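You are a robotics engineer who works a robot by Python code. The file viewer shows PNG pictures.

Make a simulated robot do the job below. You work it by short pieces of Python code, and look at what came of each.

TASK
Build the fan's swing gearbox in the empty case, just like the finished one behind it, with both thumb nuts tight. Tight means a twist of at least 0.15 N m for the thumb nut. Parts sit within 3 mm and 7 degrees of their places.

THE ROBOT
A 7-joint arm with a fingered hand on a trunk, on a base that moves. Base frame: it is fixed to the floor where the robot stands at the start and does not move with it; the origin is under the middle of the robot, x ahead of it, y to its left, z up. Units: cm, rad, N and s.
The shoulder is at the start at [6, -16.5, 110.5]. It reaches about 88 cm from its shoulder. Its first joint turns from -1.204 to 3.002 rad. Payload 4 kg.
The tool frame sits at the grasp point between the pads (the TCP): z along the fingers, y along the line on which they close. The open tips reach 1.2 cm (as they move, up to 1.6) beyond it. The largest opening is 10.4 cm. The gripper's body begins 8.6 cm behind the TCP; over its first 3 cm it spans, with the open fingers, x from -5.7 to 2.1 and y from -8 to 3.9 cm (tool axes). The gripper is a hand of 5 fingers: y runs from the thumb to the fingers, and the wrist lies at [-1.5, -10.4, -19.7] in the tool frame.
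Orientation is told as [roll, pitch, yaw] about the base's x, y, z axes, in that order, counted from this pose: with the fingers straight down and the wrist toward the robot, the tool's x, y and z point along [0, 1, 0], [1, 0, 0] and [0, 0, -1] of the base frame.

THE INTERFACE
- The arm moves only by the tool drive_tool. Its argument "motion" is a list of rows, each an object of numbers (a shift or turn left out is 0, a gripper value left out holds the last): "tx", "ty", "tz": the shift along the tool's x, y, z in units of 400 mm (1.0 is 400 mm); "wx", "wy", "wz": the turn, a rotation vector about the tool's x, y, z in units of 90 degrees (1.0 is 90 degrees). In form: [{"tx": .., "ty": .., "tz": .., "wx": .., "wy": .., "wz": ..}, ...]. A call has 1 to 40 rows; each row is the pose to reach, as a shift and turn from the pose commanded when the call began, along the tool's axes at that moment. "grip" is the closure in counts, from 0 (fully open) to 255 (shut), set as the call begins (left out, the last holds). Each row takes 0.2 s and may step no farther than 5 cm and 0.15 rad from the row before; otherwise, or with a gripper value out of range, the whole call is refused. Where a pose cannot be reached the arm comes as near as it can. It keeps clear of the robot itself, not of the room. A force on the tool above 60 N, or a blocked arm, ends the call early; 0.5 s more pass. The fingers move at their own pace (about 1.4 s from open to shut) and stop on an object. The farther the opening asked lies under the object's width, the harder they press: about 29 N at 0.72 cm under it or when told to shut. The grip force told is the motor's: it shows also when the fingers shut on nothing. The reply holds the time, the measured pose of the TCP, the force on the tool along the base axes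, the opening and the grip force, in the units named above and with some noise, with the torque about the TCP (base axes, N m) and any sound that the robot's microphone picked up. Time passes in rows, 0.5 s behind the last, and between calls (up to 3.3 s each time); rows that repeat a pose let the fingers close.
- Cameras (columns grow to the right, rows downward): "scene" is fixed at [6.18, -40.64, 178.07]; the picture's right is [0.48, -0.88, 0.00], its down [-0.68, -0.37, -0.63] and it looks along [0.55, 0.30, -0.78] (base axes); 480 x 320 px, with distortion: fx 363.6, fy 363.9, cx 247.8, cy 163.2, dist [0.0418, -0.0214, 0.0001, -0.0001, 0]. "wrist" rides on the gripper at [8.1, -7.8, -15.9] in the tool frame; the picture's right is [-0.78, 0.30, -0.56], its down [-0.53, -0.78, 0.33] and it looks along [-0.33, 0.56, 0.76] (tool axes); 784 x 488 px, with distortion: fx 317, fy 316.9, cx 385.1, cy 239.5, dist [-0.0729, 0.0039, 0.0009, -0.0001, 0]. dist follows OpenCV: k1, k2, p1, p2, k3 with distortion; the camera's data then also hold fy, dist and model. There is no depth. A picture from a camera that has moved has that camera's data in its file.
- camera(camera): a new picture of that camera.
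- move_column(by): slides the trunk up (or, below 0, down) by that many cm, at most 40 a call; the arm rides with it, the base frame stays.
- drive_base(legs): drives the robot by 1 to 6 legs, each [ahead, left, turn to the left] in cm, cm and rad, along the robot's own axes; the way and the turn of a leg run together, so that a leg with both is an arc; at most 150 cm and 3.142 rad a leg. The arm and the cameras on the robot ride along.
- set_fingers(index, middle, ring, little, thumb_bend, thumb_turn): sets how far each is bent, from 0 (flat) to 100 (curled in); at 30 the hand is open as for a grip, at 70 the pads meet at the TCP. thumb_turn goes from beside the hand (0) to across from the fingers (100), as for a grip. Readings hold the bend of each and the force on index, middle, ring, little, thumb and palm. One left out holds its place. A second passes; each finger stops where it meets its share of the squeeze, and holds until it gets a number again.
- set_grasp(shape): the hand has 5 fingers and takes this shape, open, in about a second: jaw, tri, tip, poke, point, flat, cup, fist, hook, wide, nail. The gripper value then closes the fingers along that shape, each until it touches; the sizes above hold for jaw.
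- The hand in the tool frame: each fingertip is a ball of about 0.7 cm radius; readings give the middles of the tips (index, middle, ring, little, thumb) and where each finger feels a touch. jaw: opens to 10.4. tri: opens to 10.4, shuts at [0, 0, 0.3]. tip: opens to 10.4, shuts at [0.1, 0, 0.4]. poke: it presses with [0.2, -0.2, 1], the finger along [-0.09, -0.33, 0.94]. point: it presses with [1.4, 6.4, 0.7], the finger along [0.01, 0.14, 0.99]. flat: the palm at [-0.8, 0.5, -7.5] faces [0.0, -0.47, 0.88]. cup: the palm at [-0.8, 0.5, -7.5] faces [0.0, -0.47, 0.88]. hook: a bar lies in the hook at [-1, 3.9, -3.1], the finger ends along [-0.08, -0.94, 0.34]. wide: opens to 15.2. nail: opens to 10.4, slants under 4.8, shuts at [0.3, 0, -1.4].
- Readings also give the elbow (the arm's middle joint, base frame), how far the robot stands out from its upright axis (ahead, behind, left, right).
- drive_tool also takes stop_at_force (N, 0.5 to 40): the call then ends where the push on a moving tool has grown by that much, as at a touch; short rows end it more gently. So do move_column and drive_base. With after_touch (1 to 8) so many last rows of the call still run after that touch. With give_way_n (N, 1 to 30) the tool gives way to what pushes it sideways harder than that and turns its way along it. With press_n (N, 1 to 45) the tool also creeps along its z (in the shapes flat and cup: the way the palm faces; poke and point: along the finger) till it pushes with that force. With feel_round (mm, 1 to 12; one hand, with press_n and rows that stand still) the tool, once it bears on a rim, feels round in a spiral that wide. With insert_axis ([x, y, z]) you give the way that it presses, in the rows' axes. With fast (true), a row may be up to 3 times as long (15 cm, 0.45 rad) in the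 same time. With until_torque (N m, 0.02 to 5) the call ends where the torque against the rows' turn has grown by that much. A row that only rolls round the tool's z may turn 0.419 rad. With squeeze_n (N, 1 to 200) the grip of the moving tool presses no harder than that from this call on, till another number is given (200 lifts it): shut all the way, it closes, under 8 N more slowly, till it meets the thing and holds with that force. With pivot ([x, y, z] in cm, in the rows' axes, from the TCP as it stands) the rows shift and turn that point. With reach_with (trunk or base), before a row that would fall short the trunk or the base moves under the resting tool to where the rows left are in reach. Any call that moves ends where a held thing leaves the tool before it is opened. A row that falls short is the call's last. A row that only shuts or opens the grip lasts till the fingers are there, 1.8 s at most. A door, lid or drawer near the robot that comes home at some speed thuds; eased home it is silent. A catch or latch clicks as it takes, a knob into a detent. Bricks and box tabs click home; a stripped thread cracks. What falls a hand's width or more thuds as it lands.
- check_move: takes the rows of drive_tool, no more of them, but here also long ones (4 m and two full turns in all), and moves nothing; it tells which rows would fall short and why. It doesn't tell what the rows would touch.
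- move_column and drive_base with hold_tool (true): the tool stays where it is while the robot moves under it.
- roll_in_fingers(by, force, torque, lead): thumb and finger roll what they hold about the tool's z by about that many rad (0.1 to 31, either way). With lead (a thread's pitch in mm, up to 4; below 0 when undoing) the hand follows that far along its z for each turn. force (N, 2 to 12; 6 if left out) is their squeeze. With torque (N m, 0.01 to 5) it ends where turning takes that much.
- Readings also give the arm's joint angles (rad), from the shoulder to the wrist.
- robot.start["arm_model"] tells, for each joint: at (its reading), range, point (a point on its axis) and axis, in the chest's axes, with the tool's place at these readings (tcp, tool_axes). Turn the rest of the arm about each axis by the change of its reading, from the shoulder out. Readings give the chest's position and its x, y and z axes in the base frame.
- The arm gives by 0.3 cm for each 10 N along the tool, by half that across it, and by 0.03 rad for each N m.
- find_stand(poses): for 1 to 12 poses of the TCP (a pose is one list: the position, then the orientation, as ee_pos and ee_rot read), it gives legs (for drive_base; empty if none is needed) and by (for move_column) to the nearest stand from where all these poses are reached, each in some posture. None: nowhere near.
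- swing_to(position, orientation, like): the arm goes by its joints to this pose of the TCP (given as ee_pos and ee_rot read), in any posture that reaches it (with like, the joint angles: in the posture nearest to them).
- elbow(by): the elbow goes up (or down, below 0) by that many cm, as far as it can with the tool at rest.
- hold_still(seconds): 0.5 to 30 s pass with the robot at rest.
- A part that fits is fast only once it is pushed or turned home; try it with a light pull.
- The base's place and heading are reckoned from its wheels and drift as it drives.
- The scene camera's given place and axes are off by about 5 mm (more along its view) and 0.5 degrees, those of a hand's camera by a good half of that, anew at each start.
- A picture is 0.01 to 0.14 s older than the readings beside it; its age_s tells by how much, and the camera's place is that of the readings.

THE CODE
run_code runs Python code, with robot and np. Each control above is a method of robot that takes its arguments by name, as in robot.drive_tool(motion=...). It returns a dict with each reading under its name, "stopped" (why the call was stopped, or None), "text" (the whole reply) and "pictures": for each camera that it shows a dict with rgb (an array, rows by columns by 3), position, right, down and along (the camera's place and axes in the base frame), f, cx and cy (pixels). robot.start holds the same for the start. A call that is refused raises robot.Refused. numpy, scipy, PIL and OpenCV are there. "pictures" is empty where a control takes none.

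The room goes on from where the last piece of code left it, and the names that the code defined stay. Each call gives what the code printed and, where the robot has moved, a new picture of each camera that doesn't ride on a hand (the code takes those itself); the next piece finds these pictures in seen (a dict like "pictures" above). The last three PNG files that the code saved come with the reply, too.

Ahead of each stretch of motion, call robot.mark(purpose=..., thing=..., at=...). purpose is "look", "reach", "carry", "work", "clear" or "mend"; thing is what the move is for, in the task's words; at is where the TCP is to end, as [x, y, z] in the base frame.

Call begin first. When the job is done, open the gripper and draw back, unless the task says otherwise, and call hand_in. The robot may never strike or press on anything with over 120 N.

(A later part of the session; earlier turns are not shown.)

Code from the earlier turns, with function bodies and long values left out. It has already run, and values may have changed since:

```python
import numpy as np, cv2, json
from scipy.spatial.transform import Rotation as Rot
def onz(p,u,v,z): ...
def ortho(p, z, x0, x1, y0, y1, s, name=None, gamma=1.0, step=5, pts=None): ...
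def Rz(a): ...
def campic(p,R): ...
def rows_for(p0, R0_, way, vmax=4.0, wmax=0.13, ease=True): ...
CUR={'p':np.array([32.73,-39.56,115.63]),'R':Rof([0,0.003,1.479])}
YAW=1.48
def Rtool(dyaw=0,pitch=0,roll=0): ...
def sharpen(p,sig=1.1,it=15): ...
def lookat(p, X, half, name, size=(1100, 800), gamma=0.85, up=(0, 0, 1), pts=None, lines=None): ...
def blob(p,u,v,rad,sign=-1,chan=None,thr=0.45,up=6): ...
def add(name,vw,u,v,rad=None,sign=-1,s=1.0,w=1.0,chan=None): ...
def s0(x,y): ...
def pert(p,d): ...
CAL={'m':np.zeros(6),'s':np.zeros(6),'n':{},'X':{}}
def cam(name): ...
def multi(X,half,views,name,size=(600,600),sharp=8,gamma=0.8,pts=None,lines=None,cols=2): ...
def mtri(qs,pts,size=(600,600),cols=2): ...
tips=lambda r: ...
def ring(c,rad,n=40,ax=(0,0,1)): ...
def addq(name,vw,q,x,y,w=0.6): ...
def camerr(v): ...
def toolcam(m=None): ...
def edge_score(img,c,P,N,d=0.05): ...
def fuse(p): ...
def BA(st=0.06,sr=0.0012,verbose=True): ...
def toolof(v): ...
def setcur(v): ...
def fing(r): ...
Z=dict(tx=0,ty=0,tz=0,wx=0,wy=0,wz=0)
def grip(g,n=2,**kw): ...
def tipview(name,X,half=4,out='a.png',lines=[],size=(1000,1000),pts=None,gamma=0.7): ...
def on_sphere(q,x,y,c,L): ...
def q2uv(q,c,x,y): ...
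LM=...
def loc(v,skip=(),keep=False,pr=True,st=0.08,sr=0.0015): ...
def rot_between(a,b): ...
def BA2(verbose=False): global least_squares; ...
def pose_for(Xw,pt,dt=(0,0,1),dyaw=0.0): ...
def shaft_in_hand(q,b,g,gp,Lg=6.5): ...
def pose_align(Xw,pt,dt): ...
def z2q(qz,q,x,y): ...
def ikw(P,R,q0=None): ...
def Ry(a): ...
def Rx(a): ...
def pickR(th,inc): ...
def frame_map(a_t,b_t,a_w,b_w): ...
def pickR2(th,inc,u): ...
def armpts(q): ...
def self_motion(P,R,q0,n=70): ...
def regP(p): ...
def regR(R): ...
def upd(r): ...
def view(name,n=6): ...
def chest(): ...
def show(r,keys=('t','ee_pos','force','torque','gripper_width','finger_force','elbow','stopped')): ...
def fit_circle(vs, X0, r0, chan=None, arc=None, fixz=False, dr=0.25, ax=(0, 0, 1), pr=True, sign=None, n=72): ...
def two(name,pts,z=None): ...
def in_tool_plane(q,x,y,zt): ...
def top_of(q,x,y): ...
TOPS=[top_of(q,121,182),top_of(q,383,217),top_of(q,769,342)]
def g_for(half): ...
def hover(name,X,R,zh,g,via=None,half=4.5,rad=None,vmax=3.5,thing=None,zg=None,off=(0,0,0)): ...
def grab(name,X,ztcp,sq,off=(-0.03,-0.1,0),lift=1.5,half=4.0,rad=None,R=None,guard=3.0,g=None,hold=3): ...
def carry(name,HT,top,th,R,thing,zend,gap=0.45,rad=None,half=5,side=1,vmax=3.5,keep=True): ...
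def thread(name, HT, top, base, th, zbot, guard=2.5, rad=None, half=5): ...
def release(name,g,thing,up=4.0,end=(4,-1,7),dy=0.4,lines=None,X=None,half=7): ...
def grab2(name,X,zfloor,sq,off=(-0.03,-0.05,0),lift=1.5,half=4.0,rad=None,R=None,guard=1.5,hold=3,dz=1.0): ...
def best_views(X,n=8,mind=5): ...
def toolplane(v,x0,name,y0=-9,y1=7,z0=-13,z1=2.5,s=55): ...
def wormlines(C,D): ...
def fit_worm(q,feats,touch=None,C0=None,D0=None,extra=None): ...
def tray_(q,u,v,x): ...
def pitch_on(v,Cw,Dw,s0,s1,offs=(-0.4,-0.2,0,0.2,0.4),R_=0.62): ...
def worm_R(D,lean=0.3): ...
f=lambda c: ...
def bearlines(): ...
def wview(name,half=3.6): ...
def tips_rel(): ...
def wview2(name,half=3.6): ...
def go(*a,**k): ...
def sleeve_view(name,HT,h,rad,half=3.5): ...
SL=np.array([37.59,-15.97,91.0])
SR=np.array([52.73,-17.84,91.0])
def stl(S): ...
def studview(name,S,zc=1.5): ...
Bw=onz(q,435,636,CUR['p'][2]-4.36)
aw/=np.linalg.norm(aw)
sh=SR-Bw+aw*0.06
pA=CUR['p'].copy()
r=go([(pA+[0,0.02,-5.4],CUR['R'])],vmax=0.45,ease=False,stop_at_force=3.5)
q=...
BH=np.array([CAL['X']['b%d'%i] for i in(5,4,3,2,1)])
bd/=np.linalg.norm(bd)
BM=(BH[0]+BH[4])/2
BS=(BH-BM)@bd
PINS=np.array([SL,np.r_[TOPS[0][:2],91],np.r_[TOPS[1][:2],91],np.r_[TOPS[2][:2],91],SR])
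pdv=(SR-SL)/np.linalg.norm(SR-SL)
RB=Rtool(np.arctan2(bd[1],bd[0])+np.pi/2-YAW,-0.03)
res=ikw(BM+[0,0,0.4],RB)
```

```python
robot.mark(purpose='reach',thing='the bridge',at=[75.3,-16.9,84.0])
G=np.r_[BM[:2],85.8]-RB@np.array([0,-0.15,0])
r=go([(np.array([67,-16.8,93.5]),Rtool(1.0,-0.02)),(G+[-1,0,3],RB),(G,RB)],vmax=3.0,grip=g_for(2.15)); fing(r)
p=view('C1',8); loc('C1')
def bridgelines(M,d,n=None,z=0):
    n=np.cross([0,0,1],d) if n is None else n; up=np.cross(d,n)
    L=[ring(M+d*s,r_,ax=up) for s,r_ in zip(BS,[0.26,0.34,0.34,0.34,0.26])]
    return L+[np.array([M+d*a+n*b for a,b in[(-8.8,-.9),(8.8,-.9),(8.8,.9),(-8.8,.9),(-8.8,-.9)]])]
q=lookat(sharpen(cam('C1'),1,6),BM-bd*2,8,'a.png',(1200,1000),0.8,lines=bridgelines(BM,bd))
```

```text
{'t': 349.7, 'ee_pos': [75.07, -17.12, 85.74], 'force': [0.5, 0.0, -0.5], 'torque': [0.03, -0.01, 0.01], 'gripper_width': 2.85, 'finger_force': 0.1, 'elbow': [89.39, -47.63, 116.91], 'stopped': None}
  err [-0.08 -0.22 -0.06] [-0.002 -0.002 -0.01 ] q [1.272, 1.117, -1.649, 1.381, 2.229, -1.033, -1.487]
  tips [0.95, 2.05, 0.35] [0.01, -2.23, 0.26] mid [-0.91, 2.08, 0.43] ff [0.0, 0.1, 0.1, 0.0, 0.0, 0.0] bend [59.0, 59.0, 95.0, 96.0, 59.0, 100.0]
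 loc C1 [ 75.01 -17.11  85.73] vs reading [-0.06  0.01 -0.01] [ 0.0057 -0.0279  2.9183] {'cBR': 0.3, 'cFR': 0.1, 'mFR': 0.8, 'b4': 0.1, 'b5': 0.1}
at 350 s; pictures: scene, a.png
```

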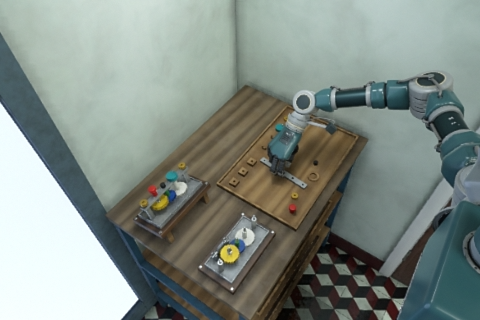

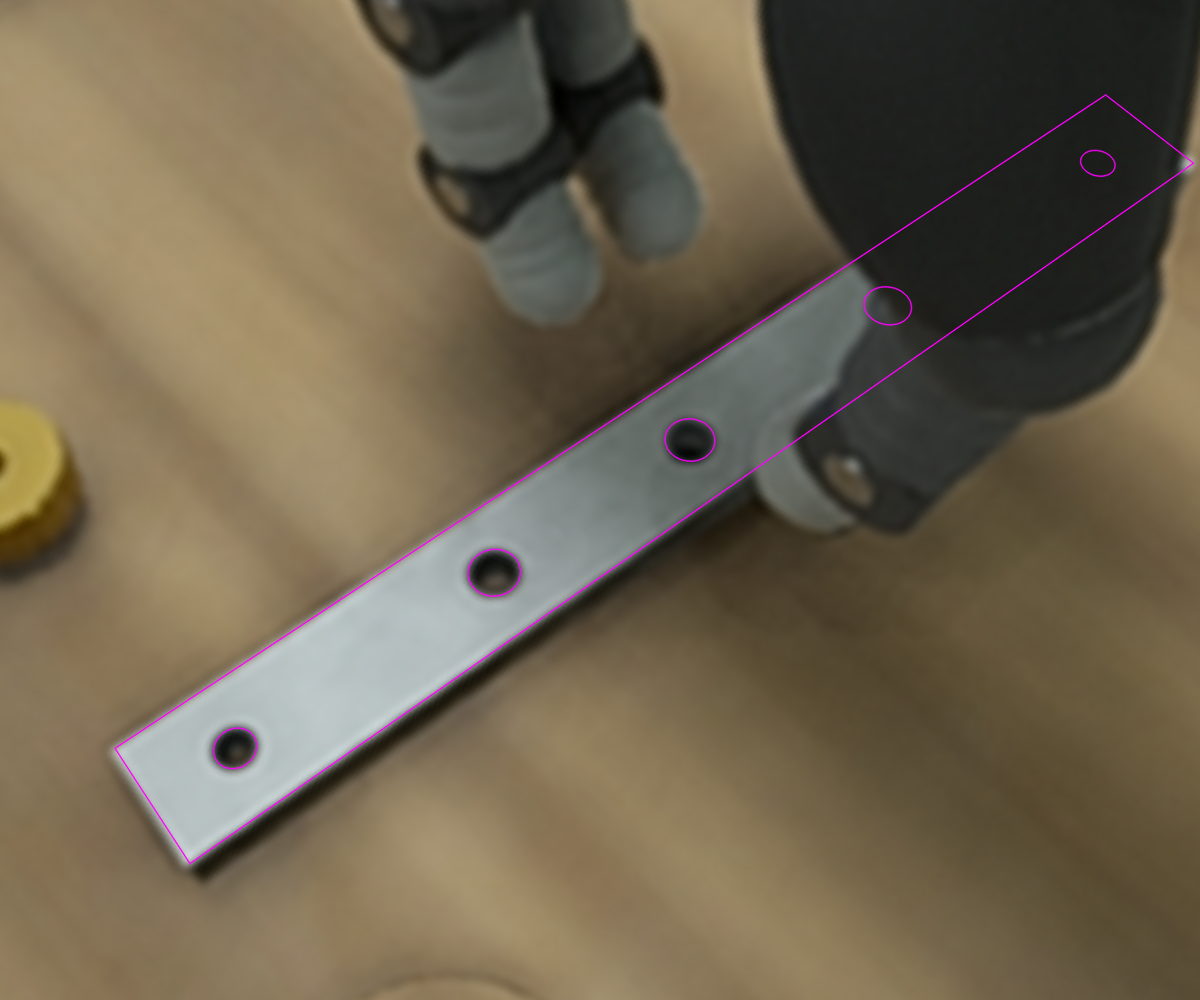

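```python
G=np.r_[BM[:2],83.8]-RB@np.array([0,-0.15,0]); CUR['thing']='the bridge'
r=go([(G+[0,0,0.7],RB),(G,RB)],vmax=0.35,stop_at_force=3.0); fing(r); print(r.get('touch'))
r=robot.drive_tool(motion=[Z]*4,grip=255,squeeze_n=7,press_n=3); upd(r); show(r); fing(r); print(r.get('touch'))
p=view('C2',8); loc('C2',skip=('b1','b2','b3','b4','b5'))
q=lookat(sharpen(cam('C2'),1,6),BM-bd*2,7,'a.png',(1200,1000),0.8,lines=bridgelines(BM,bd))
```

```text
{'t': 351.9, 'ee_pos': [75.32, -16.69, 84.13], 'force': [0.4, -0.5, 0.2], 'torque': [0.01, 0.01, 0.01], 'gripper_width': 2.85, 'finger_force': 0.2, 'elbow': [89.16, -47.15, 116.13], 'stopped': "stopped in row 7: the force on the tool changed by as much as was asked; the commanded pose now lies on the row's line, as far along as the tool got"}
  err [0.17 0.21 0.33] [ 0.004 -0.001 -0.   ] q [1.234, 1.093, -1.635, 1.339, 2.238, -1.025, -1.536]
  tips [0.95, 2.05, 0.35] [0.01, -2.23, 0.26] mid [-0.91, 2.08, 0.43] ff [0.0, 0.1, 0.1, 0.1, 0.1, 0.1] bend [59.0, 59.0, 95.0, 96.0, 59.0, 100.0]
None
{'t': 353.8, 'ee_pos': [75.25, -16.8, 84.02], 'force': [2.1, 0.4, 4.1], 'torque': [0.01, -0.03, -0.03], 'gripper_width': 1.31, 'finger_force': 7.0, 'elbow': [88.8, -47.47, 116.27], 'stopped': None}
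  tips [0.88, 1.19, 0.3] [-0.01, -1.6, 0.34] mid [-0.75, 1.36, 0.3] ff [4.1, 2.5, 0.1, 0.1, 9.4, 0.0] bend [65.0, 66.0, 100.0, 100.0, 64.0, 100.0]
[[0.92, 0.71, 0.52], [-0.82, 0.84, 0.48], None, None, [-0.02, -1.21, 0.44]]
 loc C2 [ 75.26 -16.99  84.07] vs reading [ 0.01 -0.19  0.05] [-0.0033 -0.0302  2.9256] {'cBR': 0.1, 'cFR': 0.1, 'mFR': 0.5}
at 354 s; pictures: scene, a.png
```

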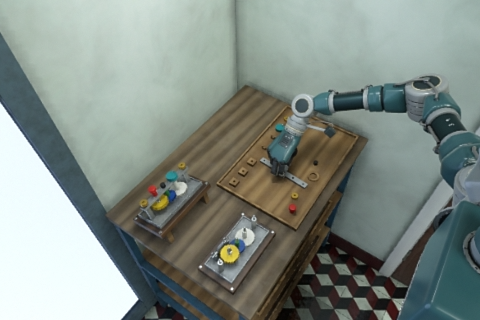

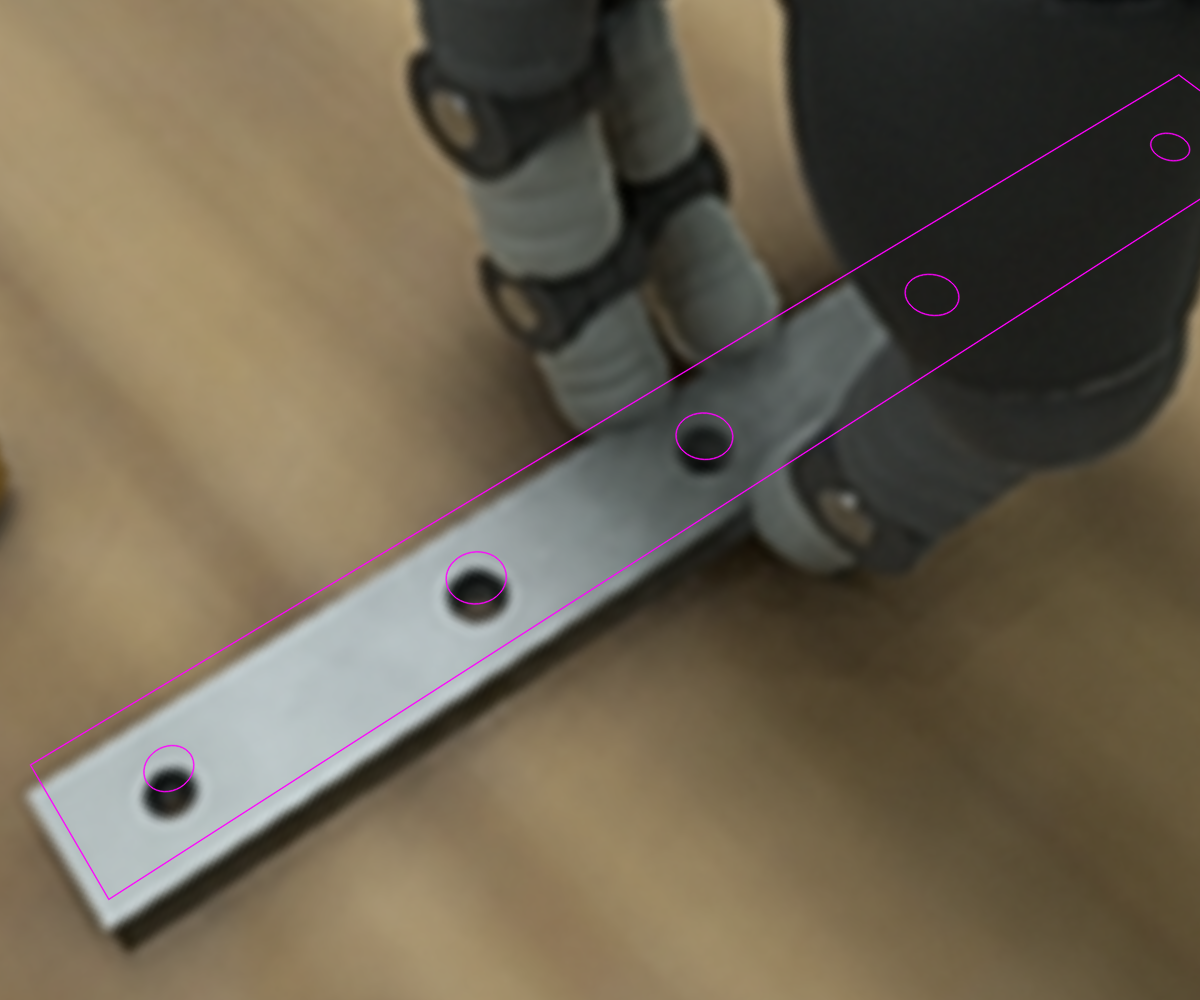

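```python
r=robot.drive_tool(motion=[Z]*6,squeeze_n=2.5,press_n=12); upd(r); show(r); fing(r); print(r.get('touch'))
r=robot.drive_tool(motion=[Z]*3,grip=255,squeeze_n=8); upd(r); show(r); fing(r); print(r.get('touch'))
p=view('C3',8); loc('C3',skip=('b1','b2','b3','b4','b5'))
q=lookat(sharpen(cam('C3'),1,6),BM-bd*2,7,'a.png',(1200,1000),0.8,lines=bridgelines(BM,bd))
```

```text
{'t': 355.4, 'ee_pos': [75.28, -16.78, 84.04], 'force': [1.7, -2.2, 12.1], 'torque': [-0.06, -0.17, 0.04], 'gripper_width': 1.51, 'finger_force': 2.3, 'elbow': [88.87, -47.27, 115.96], 'stopped': None}
  tips [0.93, 1.28, 0.4] [-0.01, -1.6, 0.34] mid [-0.88, 1.27, 0.38] ff [2.3, 1.3, 0.1, 0.0, 13.8, 0.1] bend [65.0, 65.0, 98.0, 100.0, 63.0, 100.0]
[[0.87, 0.74, 0.39], [-0.89, 0.86, 0.52], None, None, [0.26, -1.63, 0.94]]
{'t': 356.2, 'ee_pos': [75.31, -16.79, 84.04], 'force': [1.8, -1.7, 12.5], 'torque': [-0.09, -0.23, 0.0], 'gripper_width': 1.41, 'finger_force': 8.2, 'elbow': [88.87, -47.27, 115.96], 'stopped': None}
  tips [0.92, 1.17, 0.34] [-0.01, -1.6, 0.34] mid [-0.77, 1.29, 0.36] ff [4.2, 3.1, 0.0, 0.1, 16.4, 0.1] bend [66.0, 66.0, 100.0, 100.0, 64.0, 100.0]
[[0.83, 0.69, 0.42], [-0.98, 0.78, 0.57], None, None, [0.17, -1.62, 0.92]]
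 loc C3 [ 75.27 -16.91  84.06] vs reading [-0.04 -0.12  0.02] [-0.003  -0.0252  2.9263] {'cBR': 0.1, 'cFR': 0.1, 'mFR': 0.2}
at 356 s; pictures: scene, a.png
```

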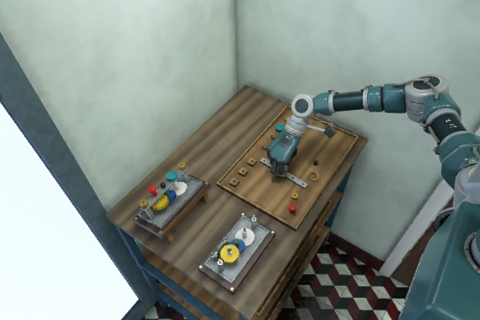

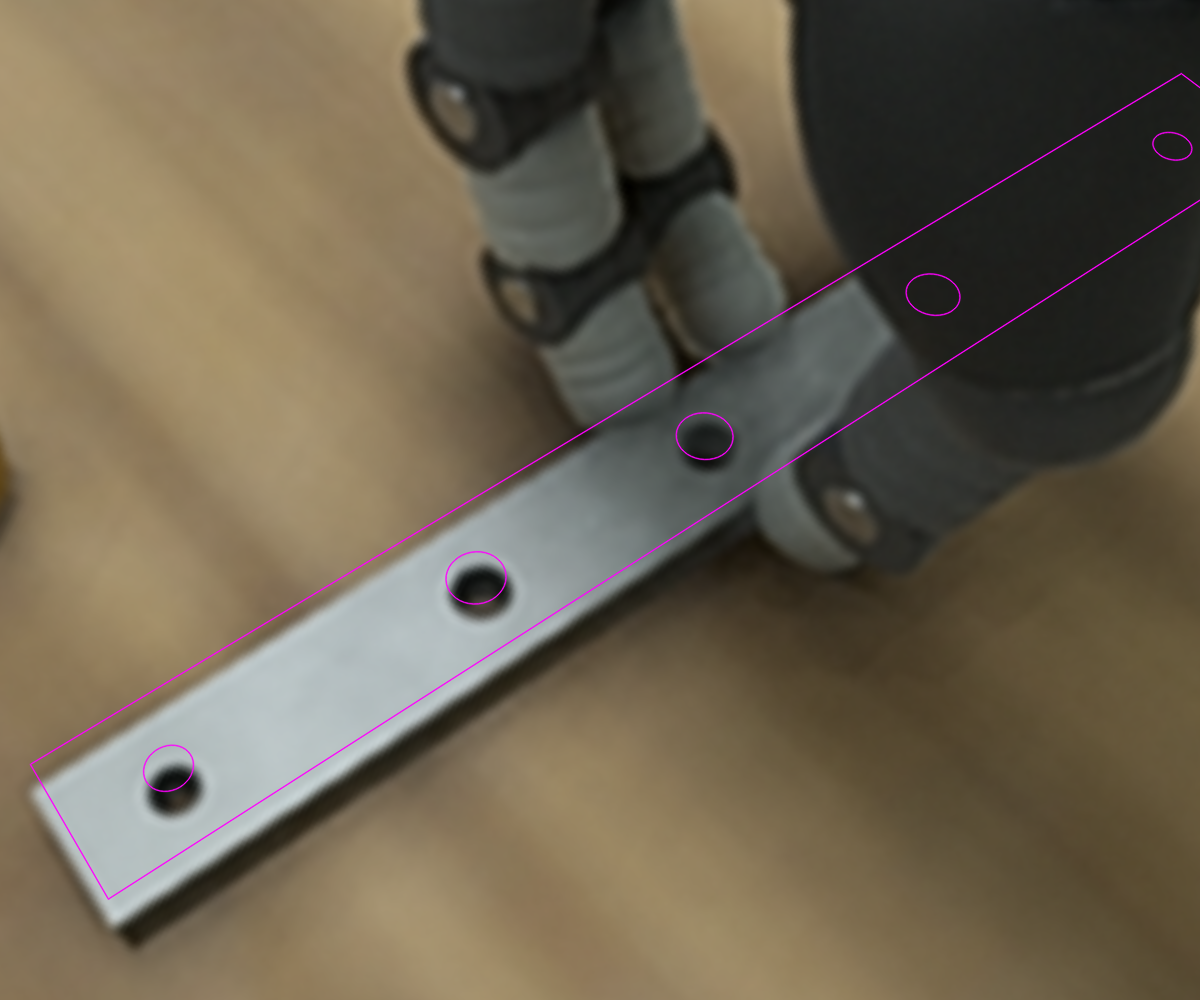

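```python
pv=np.array([0,-1.6,1.0]); Rn=CUR['R']@Rot.from_rotvec([0.05,0,0]).as_matrix()
print('finger drop',(CUR['R']@(np.array([0,1.25,0.35])-pv))[2]-(Rn@(np.array([0,1.25,0.35])-pv))[2])
r=go([(CUR['p']+CUR['R']@pv-Rn@pv,Rn)],wmax=0.025,ease=False,hold=1); fing(r); print(r.get('touch'))
```

```text
finger drop 0.14247871352654273
{'t': 356.9, 'ee_pos': [75.18, -16.67, 84.06], 'force': [2.2, -2.3, 11.7], 'torque': [0.0, -0.12, -0.03], 'gripper_width': 1.39, 'finger_force': 7.8, 'elbow': [88.7, -46.78, 116.19], 'stopped': None}
  err [-0.04  0.22  0.08] [ 0.003  0.007 -0.002] q [1.25, 1.082, -1.651, 1.349, 2.182, -1.016, -1.484]
  tips [0.92, 1.17, 0.34] [-0.01, -1.6, 0.34] mid [-0.85, 1.22, 0.24] ff [6.3, 3.0, 0.0, 0.0, 14.7, 0.1] bend [67.0, 67.0, 100.0, 100.0, 64.0, 100.0]
[[0.79, 0.96, 0.74], [-0.93, 0.71, 0.36], None, None, [0.07, -1.4, 0.68]]
at 357 s; pictures: scene
```

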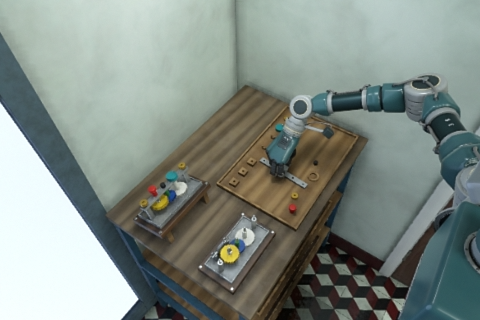

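```python
for k in('b1','b2','b3','b4','b5'): LM.pop(k,None)
robot.mark(purpose='carry',thing='the bridge',at=[45.2,-16.8,90.4])
r=go([(CUR['p']+[0,0,1.4],CUR['R'])],vmax=0.4); fing(r); print(r.get('touch'))
p=view('C4',10); loc('C4')
Mw=BM+[0,0,CUR['p'][2]-84.05]
q=lookat(sharpen(cam('C4'),1,6),Mw-bd*2,7,'a.png',(1200,1000),0.8,lines=bridgelines(Mw,bd))
```

```text
{'t': 358.7, 'ee_pos': [75.18, -16.89, 84.84], 'force': [0.5, -0.8, 0.6], 'torque': [-0.01, 0.02, 0.01], 'gripper_width': 0.01, 'finger_force': 1.0, 'elbow': [89.08, -47.47, 116.7], 'stopped': 'stopped in row 5: the held thing left the tool; the commanded pose is now the measured one'}
  !! stopped in row 5: the held thing left the tool; the commanded pose is now the measured one
  err [ 0.   -0.22 -0.62] [ 0.002 -0.002  0.004] q [1.265, 1.098, -1.646, 1.381, 2.162, -1.023, -1.457]
  tips [0.87, 0.61, 0.4] [0.03, -0.8, 0.29] mid [-0.91, 0.71, 0.41] ff [0.3, 0.0, 0.0, 0.1, 0.1, 0.1] bend [69.0, 70.0, 95.0, 96.0, 70.0, 100.0]
None
 loc C4 [ 75.13 -16.93  84.81] vs reading [-0.05 -0.04 -0.03] [-0.003   0.0192  2.9263] {'cBR': 0.4, 'cFR': 0.1, 'mFR': 0.3}
at 359 s; pictures: scene, a.png
```

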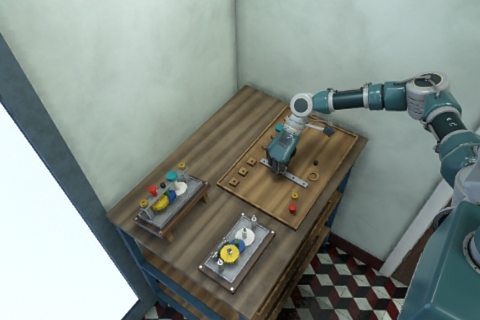

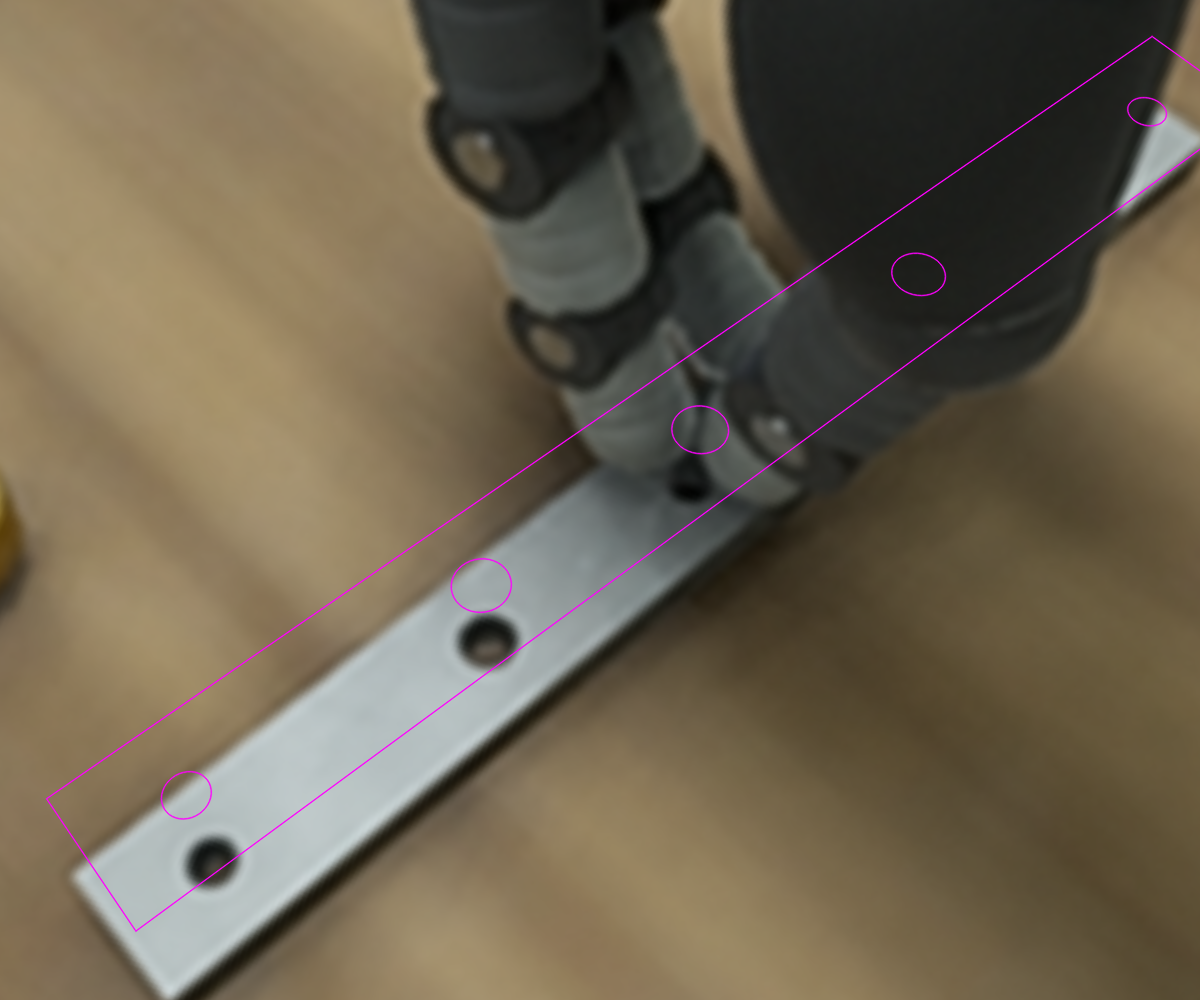

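```python
robot.mark(purpose='mend',thing='the bridge',at=[75.3,-17.0,82.9])
r=go([(CUR['p']+[0,0,1.0],Rtool(np.arctan2(bd[1],bd[0])+np.pi/2-YAW+0.04))],vmax=0.8,quiet=True)
r=robot.set_grasp(shape='nail'); upd(r); fing(r); print(r['fingertips'])
r=robot.drive_tool(motion=[Z]*2,grip=int(255*(1-3.0/10.4))); upd(r); fing(r); print(r['fingertips'],r['gripper_width'])
p=view('C5',10); loc('C5')
q=lookat(sharpen(cam('C5'),1,6),BM-bd*2,7,'a.png',(1200,1000),0.8,lines=bridgelines(BM,bd))
toolplane('C5',0.6,'b.png',y0=-7,y1=6,z0=-8,z1=2,s=80)
```

```text
tips [0.1, 5.49, 0.29] [-0.05, -5.31, 0.34] mid [-0.87, -0.47, -4.6] ff [0.0, 0.0, 0.0, 0.1, 0.0, 0.0] bend [33.0, 93.0, 96.0, 98.0, 32.0, 100.0]
[[0.1, 5.49, 0.29], [-0.87, -0.47, -4.6], [-2.47, -0.7, -5.67], [-3.65, -0.89, -6.35], [-0.05, -5.31, 0.34]]
  tips [0.24, 2.34, -1.48] [0.15, -2.31, -1.47] mid [-0.91, -0.37, -4.67] ff [0.1, 0.0, 0.0, 0.0, 0.0, 0.1] bend [70.0, 93.0, 95.0, 96.0, 50.0, 100.0]
[[0.24, 2.34, -1.48], [-0.91, -0.37, -4.67], [-2.44, -0.73, -5.59], [-3.69, -0.81, -6.25], [0.15, -2.31, -1.47]] 3.11
 loc C5 [ 75.08 -16.99  85.71] vs reading [-0.06 -0.17  0.02] [-0.0033  0.0032  2.9639] {'cBR': 0.2, 'cFR': 0.1, 'mFR': 0.3}
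at 363 s; pictures: scene, a.png, b.png
```

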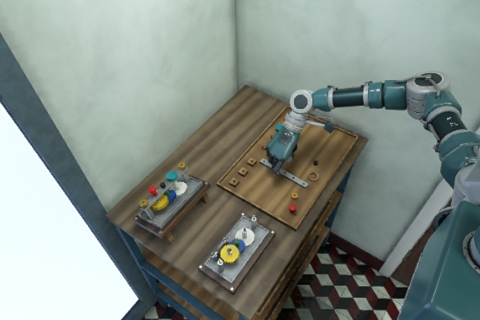

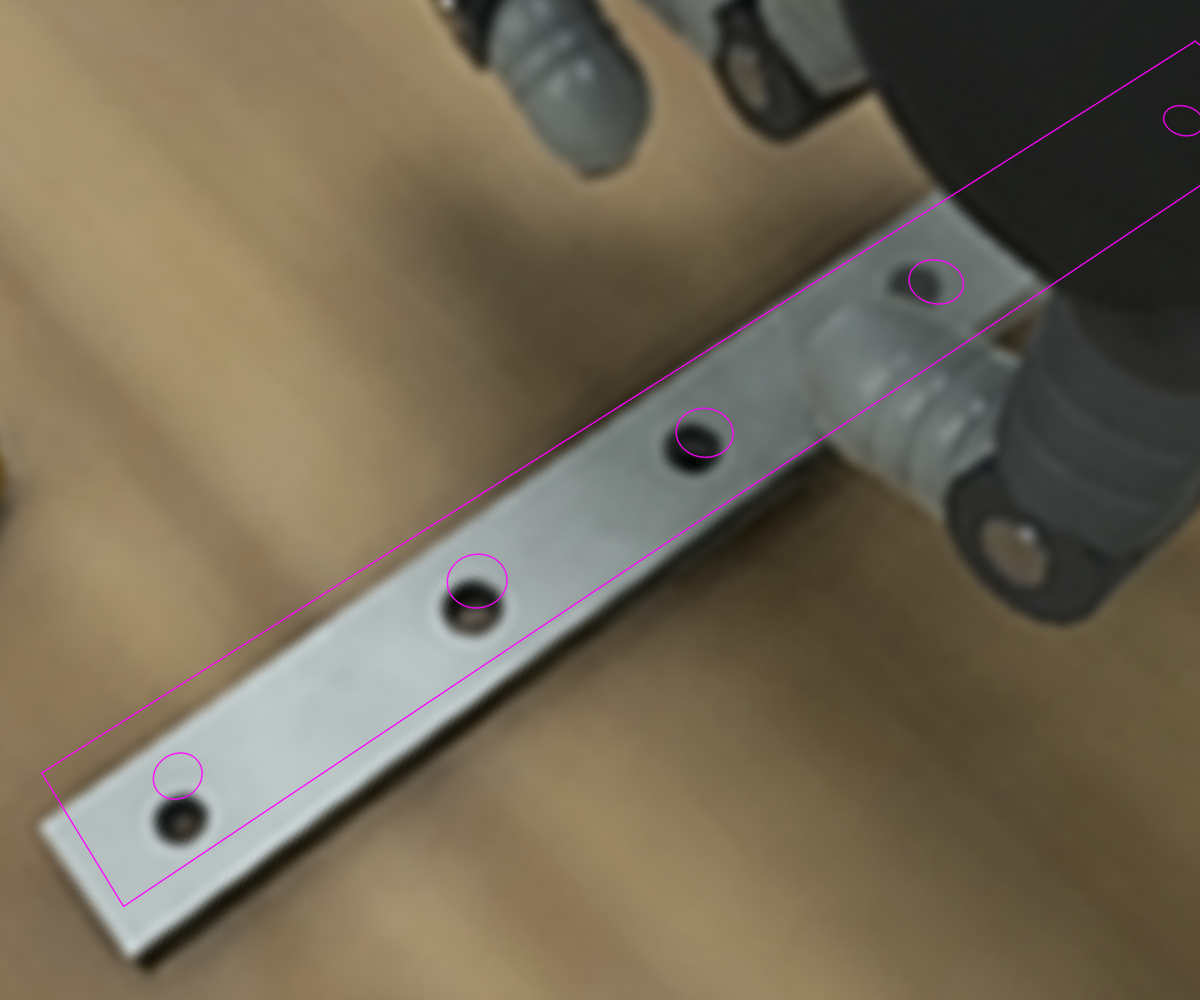

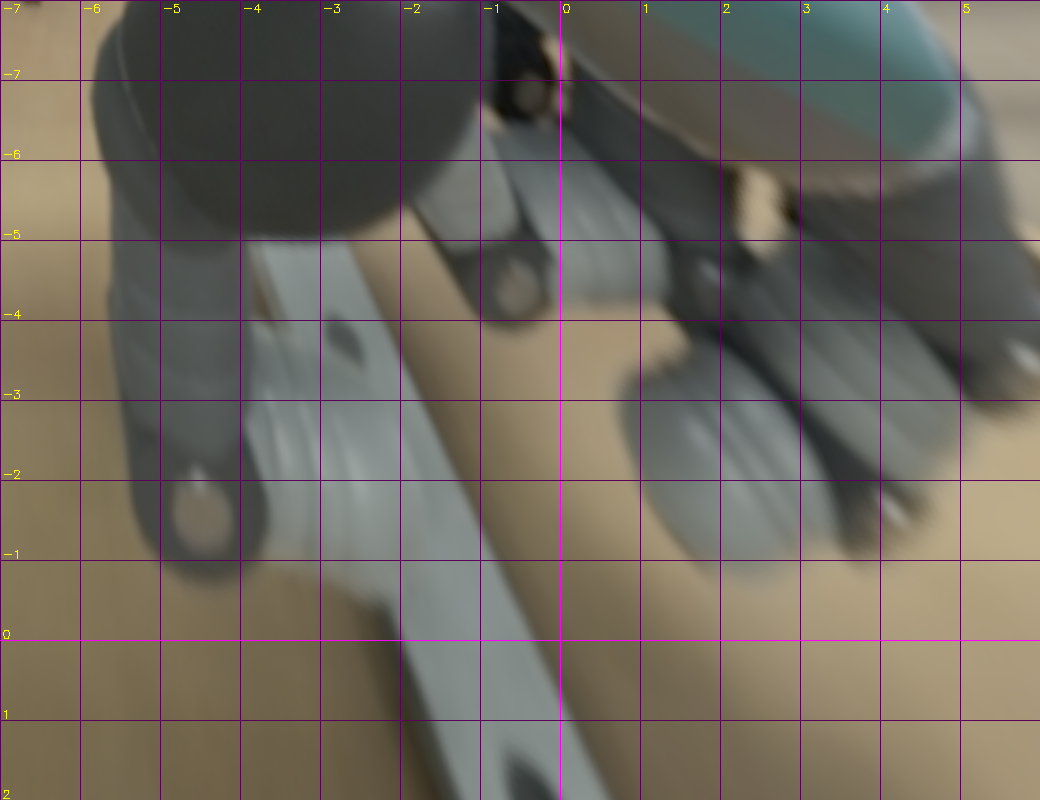

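```python
def fit_bridge_flat(q,px,z):
    P=np.array([onz(q,u,v,z) for u,v in px]); s=BS[:len(px)]; A=np.c_[np.ones(len(s)),s]; co=np.linalg.lstsq(A,P,rcond=None)[0]
    d=co[1]/np.linalg.norm(co[1]); M=P.mean(0)-d*s.mean(); print('M',np.round(M,2),'az %.4f'%np.arctan2(d[1],d[0]),'scale %.3f'%np.linalg.norm(co[1]),'res',np.round(np.linalg.norm(P-M-np.outer(s,d),axis=1),2)); return M,d
BM,bd=fit_bridge_flat(q,[(181,818),(473,607),(694,448),(916,285)],83.57)
RB=Rtool(np.arctan2(bd[1],bd[0])+np.pi/2-YAW)
robot.mark(purpose='reach',thing='the bridge',at=[75.4,-16.9,82.2])
G=np.r_[BM[:2],82.55]-RB@np.array([0.22,0,0])
r=go([(G+[0,0,1.5],RB),(G,RB)],vmax=0.6,stop_at_force=4); fing(r); print(r.get('touch'))
r=robot.drive_tool(motion=[Z]*6,press_n=3); upd(r); show(r); fing(r); print(r.get('touch'))
p=view('C6',8); loc('C6')
q=lookat(sharpen(cam('C6'),1,6),BM-bd*1,5,'a.png',(1200,1000),0.8,lines=bridgelines(BM,bd))
```

```text
M [ 75.31 -17.17  83.57] az 1.4055 scale 0.998 res [0.01 0.   0.02 0.01]
{'t': 364.8, 'ee_pos': [75.49, -16.7, 82.73], 'force': [-1.0, -1.0, -0.1], 'torque': [-0.04, 0.01, -0.02], 'gripper_width': 3.11, 'finger_force': 0.0, 'elbow': [88.64, -46.55, 115.24], 'stopped': None}
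  err [0.14 0.25 0.18] [ 0.001 -0.     0.001] q [1.204, 1.061, -1.616, 1.299, 2.197, -1.054, -1.566]
  tips [0.24, 2.34, -1.48] [0.15, -2.31, -1.47] mid [-0.78, -0.4, -4.74] ff [0.1, 0.1, 0.0, 0.0, 0.1, 0.0] bend [70.0, 93.0, 95.0, 96.0, 50.0, 100.0]
None
{'t': 366.4, 'ee_pos': [75.48, -16.63, 82.01], 'force': [-0.9, -0.7, 3.9], 'torque': [0.01, 0.03, 0.05], 'gripper_width': 3.12, 'finger_force': 0.0, 'elbow': [88.26, -46.56, 114.89], 'stopped': None}
  tips [0.2, 2.25, -1.46] [0.15, -2.31, -1.47] mid [-0.78, -0.4, -4.74] ff [3.1, 0.1, 0.0, 0.0, 0.1, 0.1] bend [70.0, 93.0, 95.0, 96.0, 50.0, 100.0]
[[0.6, 1.8, -0.69], None, None, None, None]
 loc C6 [ 75.3  -16.85  82.03] vs reading [-0.18 -0.22  0.02] [-0.0012 -0.0004  2.9766] {'cBR': 0.1, 'cFR': 0.1, 'mFR': 1.2}
at 366 s; pictures: scene, a.png
```

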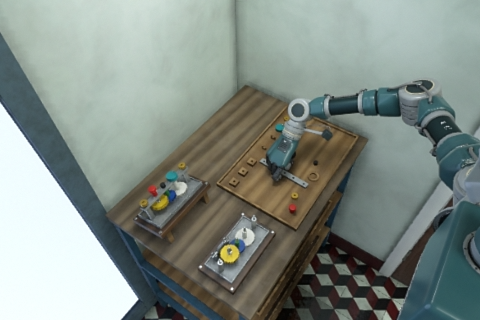

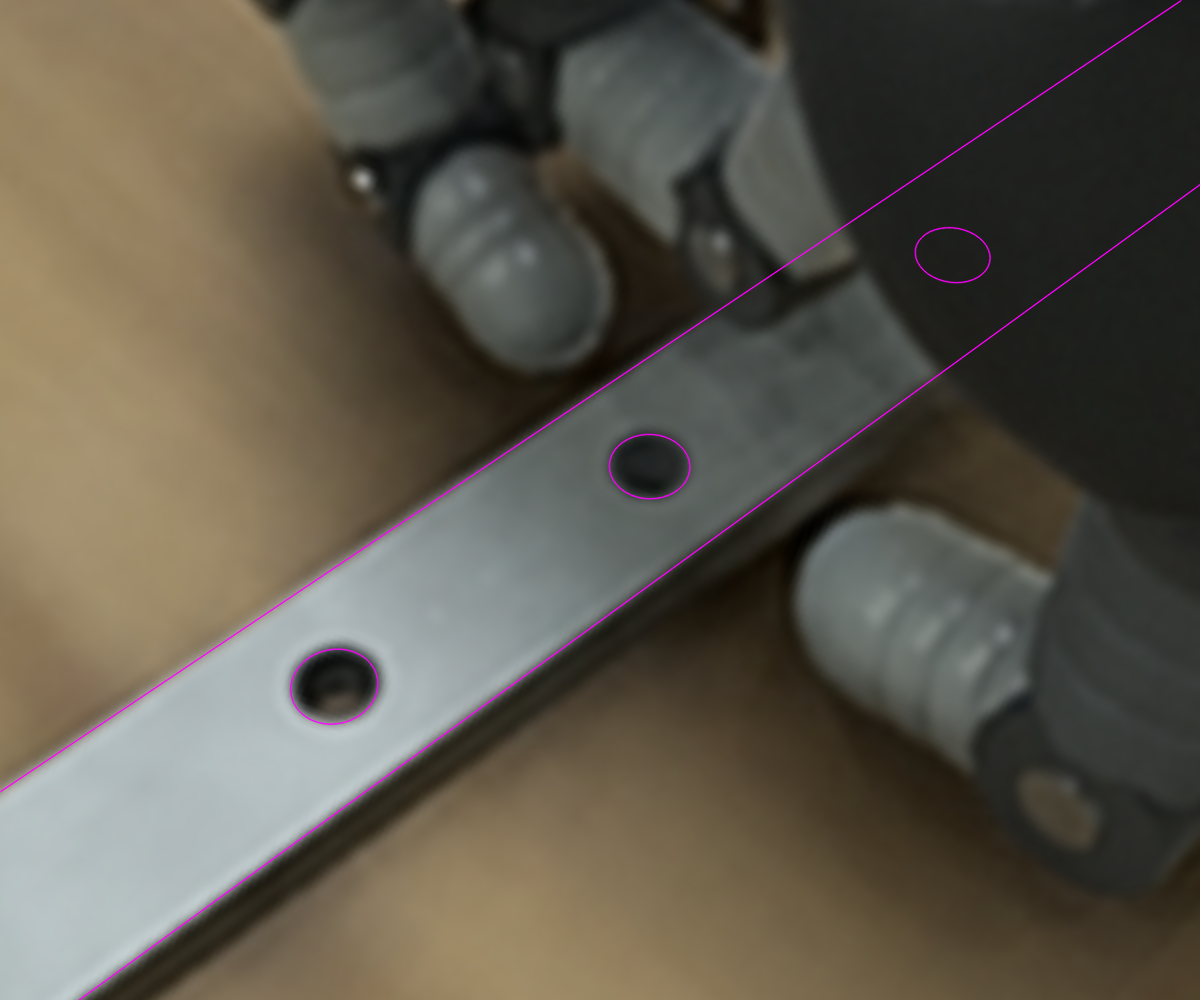

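```python
r=robot.drive_tool(motion=[Z]*4,grip=255,squeeze_n=6,press_n=3); upd(r); show(r); fing(r); print(r.get('touch'))
p=view('C7',8); loc('C7')
q=lookat(sharpen(cam('C7'),1,6),BM-bd*2,6.5,'a.png',(1200,1000),0.8,lines=bridgelines(BM,bd))
```

```text
{'t': 368.1, 'ee_pos': [75.43, -16.75, 82.16], 'force': [-1.1, 1.7, 2.1], 'torque': [0.02, 0.05, 0.03], 'gripper_width': 1.38, 'finger_force': 6.5, 'elbow': [88.42, -46.46, 115.03], 'stopped': None}
  tips [0.31, 1.34, -1.38] [0.29, -1.51, -1.54] mid [-0.81, -0.41, -5.33] ff [7.2, 0.0, 0.0, 0.1, 4.9, 0.0] bend [73.0, 97.0, 98.0, 100.0, 50.0, 100.0]
[[0.17, 0.94, -0.96], None, None, None, [0.19, -1.01, -1.42]]
 loc C7 [ 75.36 -16.96  82.09] vs reading [-0.07 -0.21 -0.07] [ 0.0017 -0.0033  2.9746] {'cBR': 0.4, 'cFR': 0.1, 'mFR': 0.3}
at 368 s; pictures: scene, a.png
```

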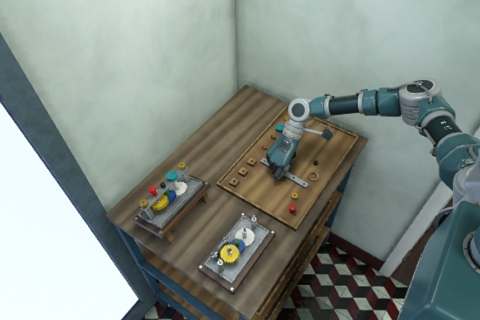

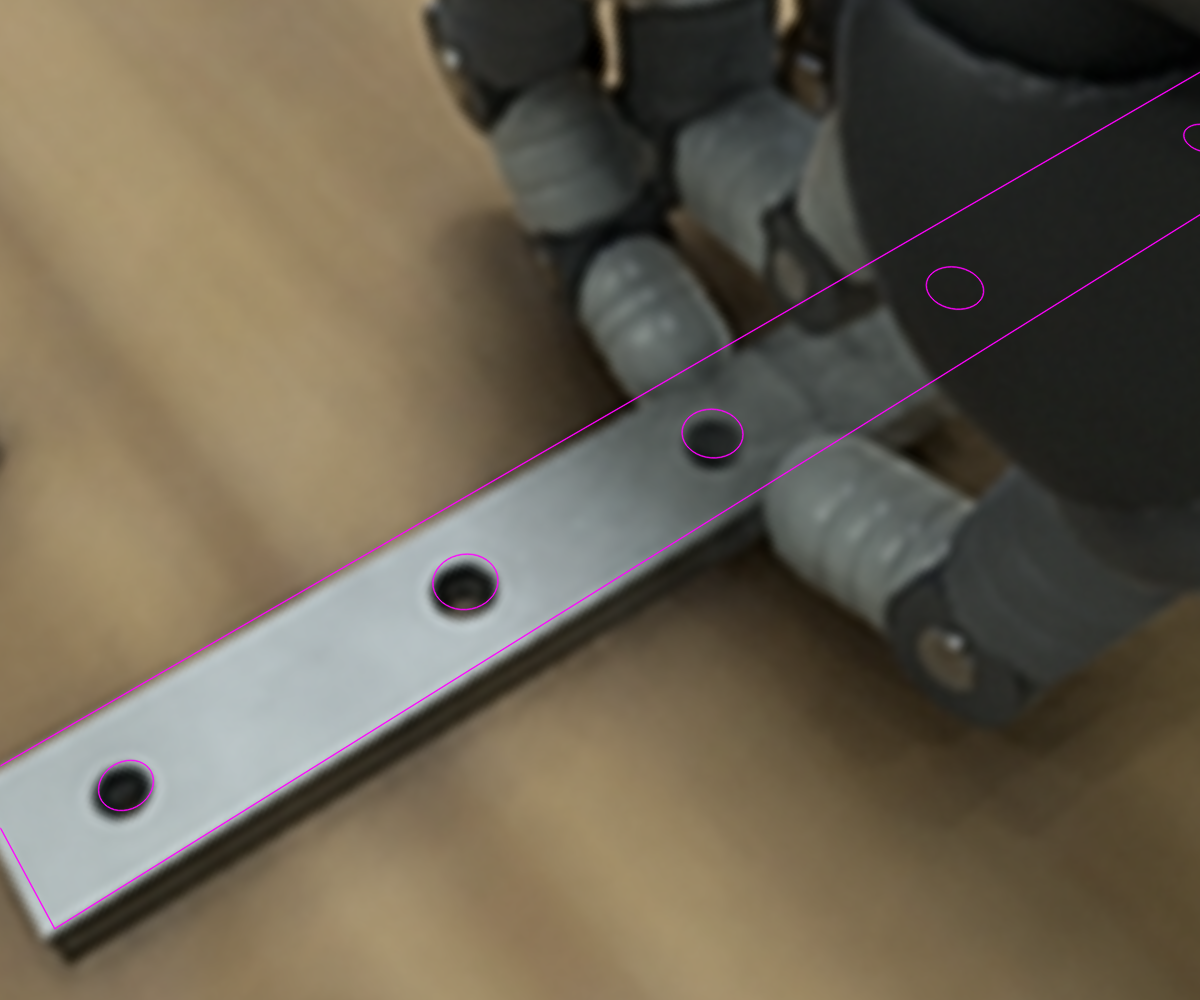

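```python
pv=np.array([0.3,1.0,-0.7]); Rn=CUR['R']@Rot.from_rotvec([-0.05,0,0]).as_matrix()
r=go([(CUR['p']+CUR['R']@pv-Rn@pv-[0,0,0.05],Rn)],wmax=0.025,ease=False,hold=1); fing(r); print(r.get('touch'))
robot.mark(purpose='carry',thing='the bridge',at=[45.2,-16.8,88.5])
r=go([(CUR['p']+[0,0,1.3],CUR['R'])],vmax=0.5); fing(r); print(r.get('touch'))
p=view('C8',10); loc('C8')
Mw=BM+[0,0,CUR['p'][2]-82.05]
q=lookat(sharpen(cam('C8'),1,6),Mw-bd*3,7,'a.png',(1300,1100),0.8,lines=bridgelines(Mw,bd))
```

```text
{'t': 369.1, 'ee_pos': [75.44, -16.73, 82.12], 'force': [-1.2, 2.0, 4.3], 'torque': [-0.01, -0.02, -0.01], 'gripper_width': 1.41, 'finger_force': 6.0, 'elbow': [88.17, -47.04, 114.37], 'stopped': None}
  err [0.11 0.23 0.13] [ 0.007 -0.007 -0.001] q [1.159, 1.052, -1.583, 1.255, 2.257, -1.065, -1.635]
  tips [0.31, 1.34, -1.38] [0.3, -1.45, -1.61] mid [-0.85, -0.24, -5.81] ff [8.3, 0.0, 0.0, 0.1, 9.3, 0.1] bend [73.0, 100.0, 100.0, 100.0, 50.0, 100.0]
[[0.15, 0.91, -1.08], None, None, None, [0.05, -1.07, -1.04]]
{'t': 370.3, 'ee_pos': [75.44, -16.75, 83.17], 'force': [0.5, -0.7, 0.6], 'torque': [0.01, 0.02, 0.0], 'gripper_width': 1.38, 'finger_force': 5.3, 'elbow': [88.75, -47.07, 115.1], 'stopped': None}
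  err [ 0.   -0.02 -0.25] [0. 0. 0.] q [1.176, 1.068, -1.574, 1.281, 2.244, -1.077, -1.611]
  tips [0.31, 1.39, -1.26] [0.31, -1.51, -1.58] mid [-0.85, -0.24, -5.81] ff [5.7, 0.1, 0.0, 0.0, 5.8, 0.0] bend [73.0, 100.0, 100.0, 100.0, 50.0, 100.0]
[[0.16, 0.91, -1.17], None, None, None, [0.08, -0.9, -1.25]]
 loc C8 [ 75.41 -16.94  83.22] vs reading [-0.03 -0.19  0.05] [-0.0024 -0.0489  2.9746] {'cBR': 0.1, 'cFR': 0.1, 'mFR': 0.5}
at 370 s; pictures: scene, a.png
```

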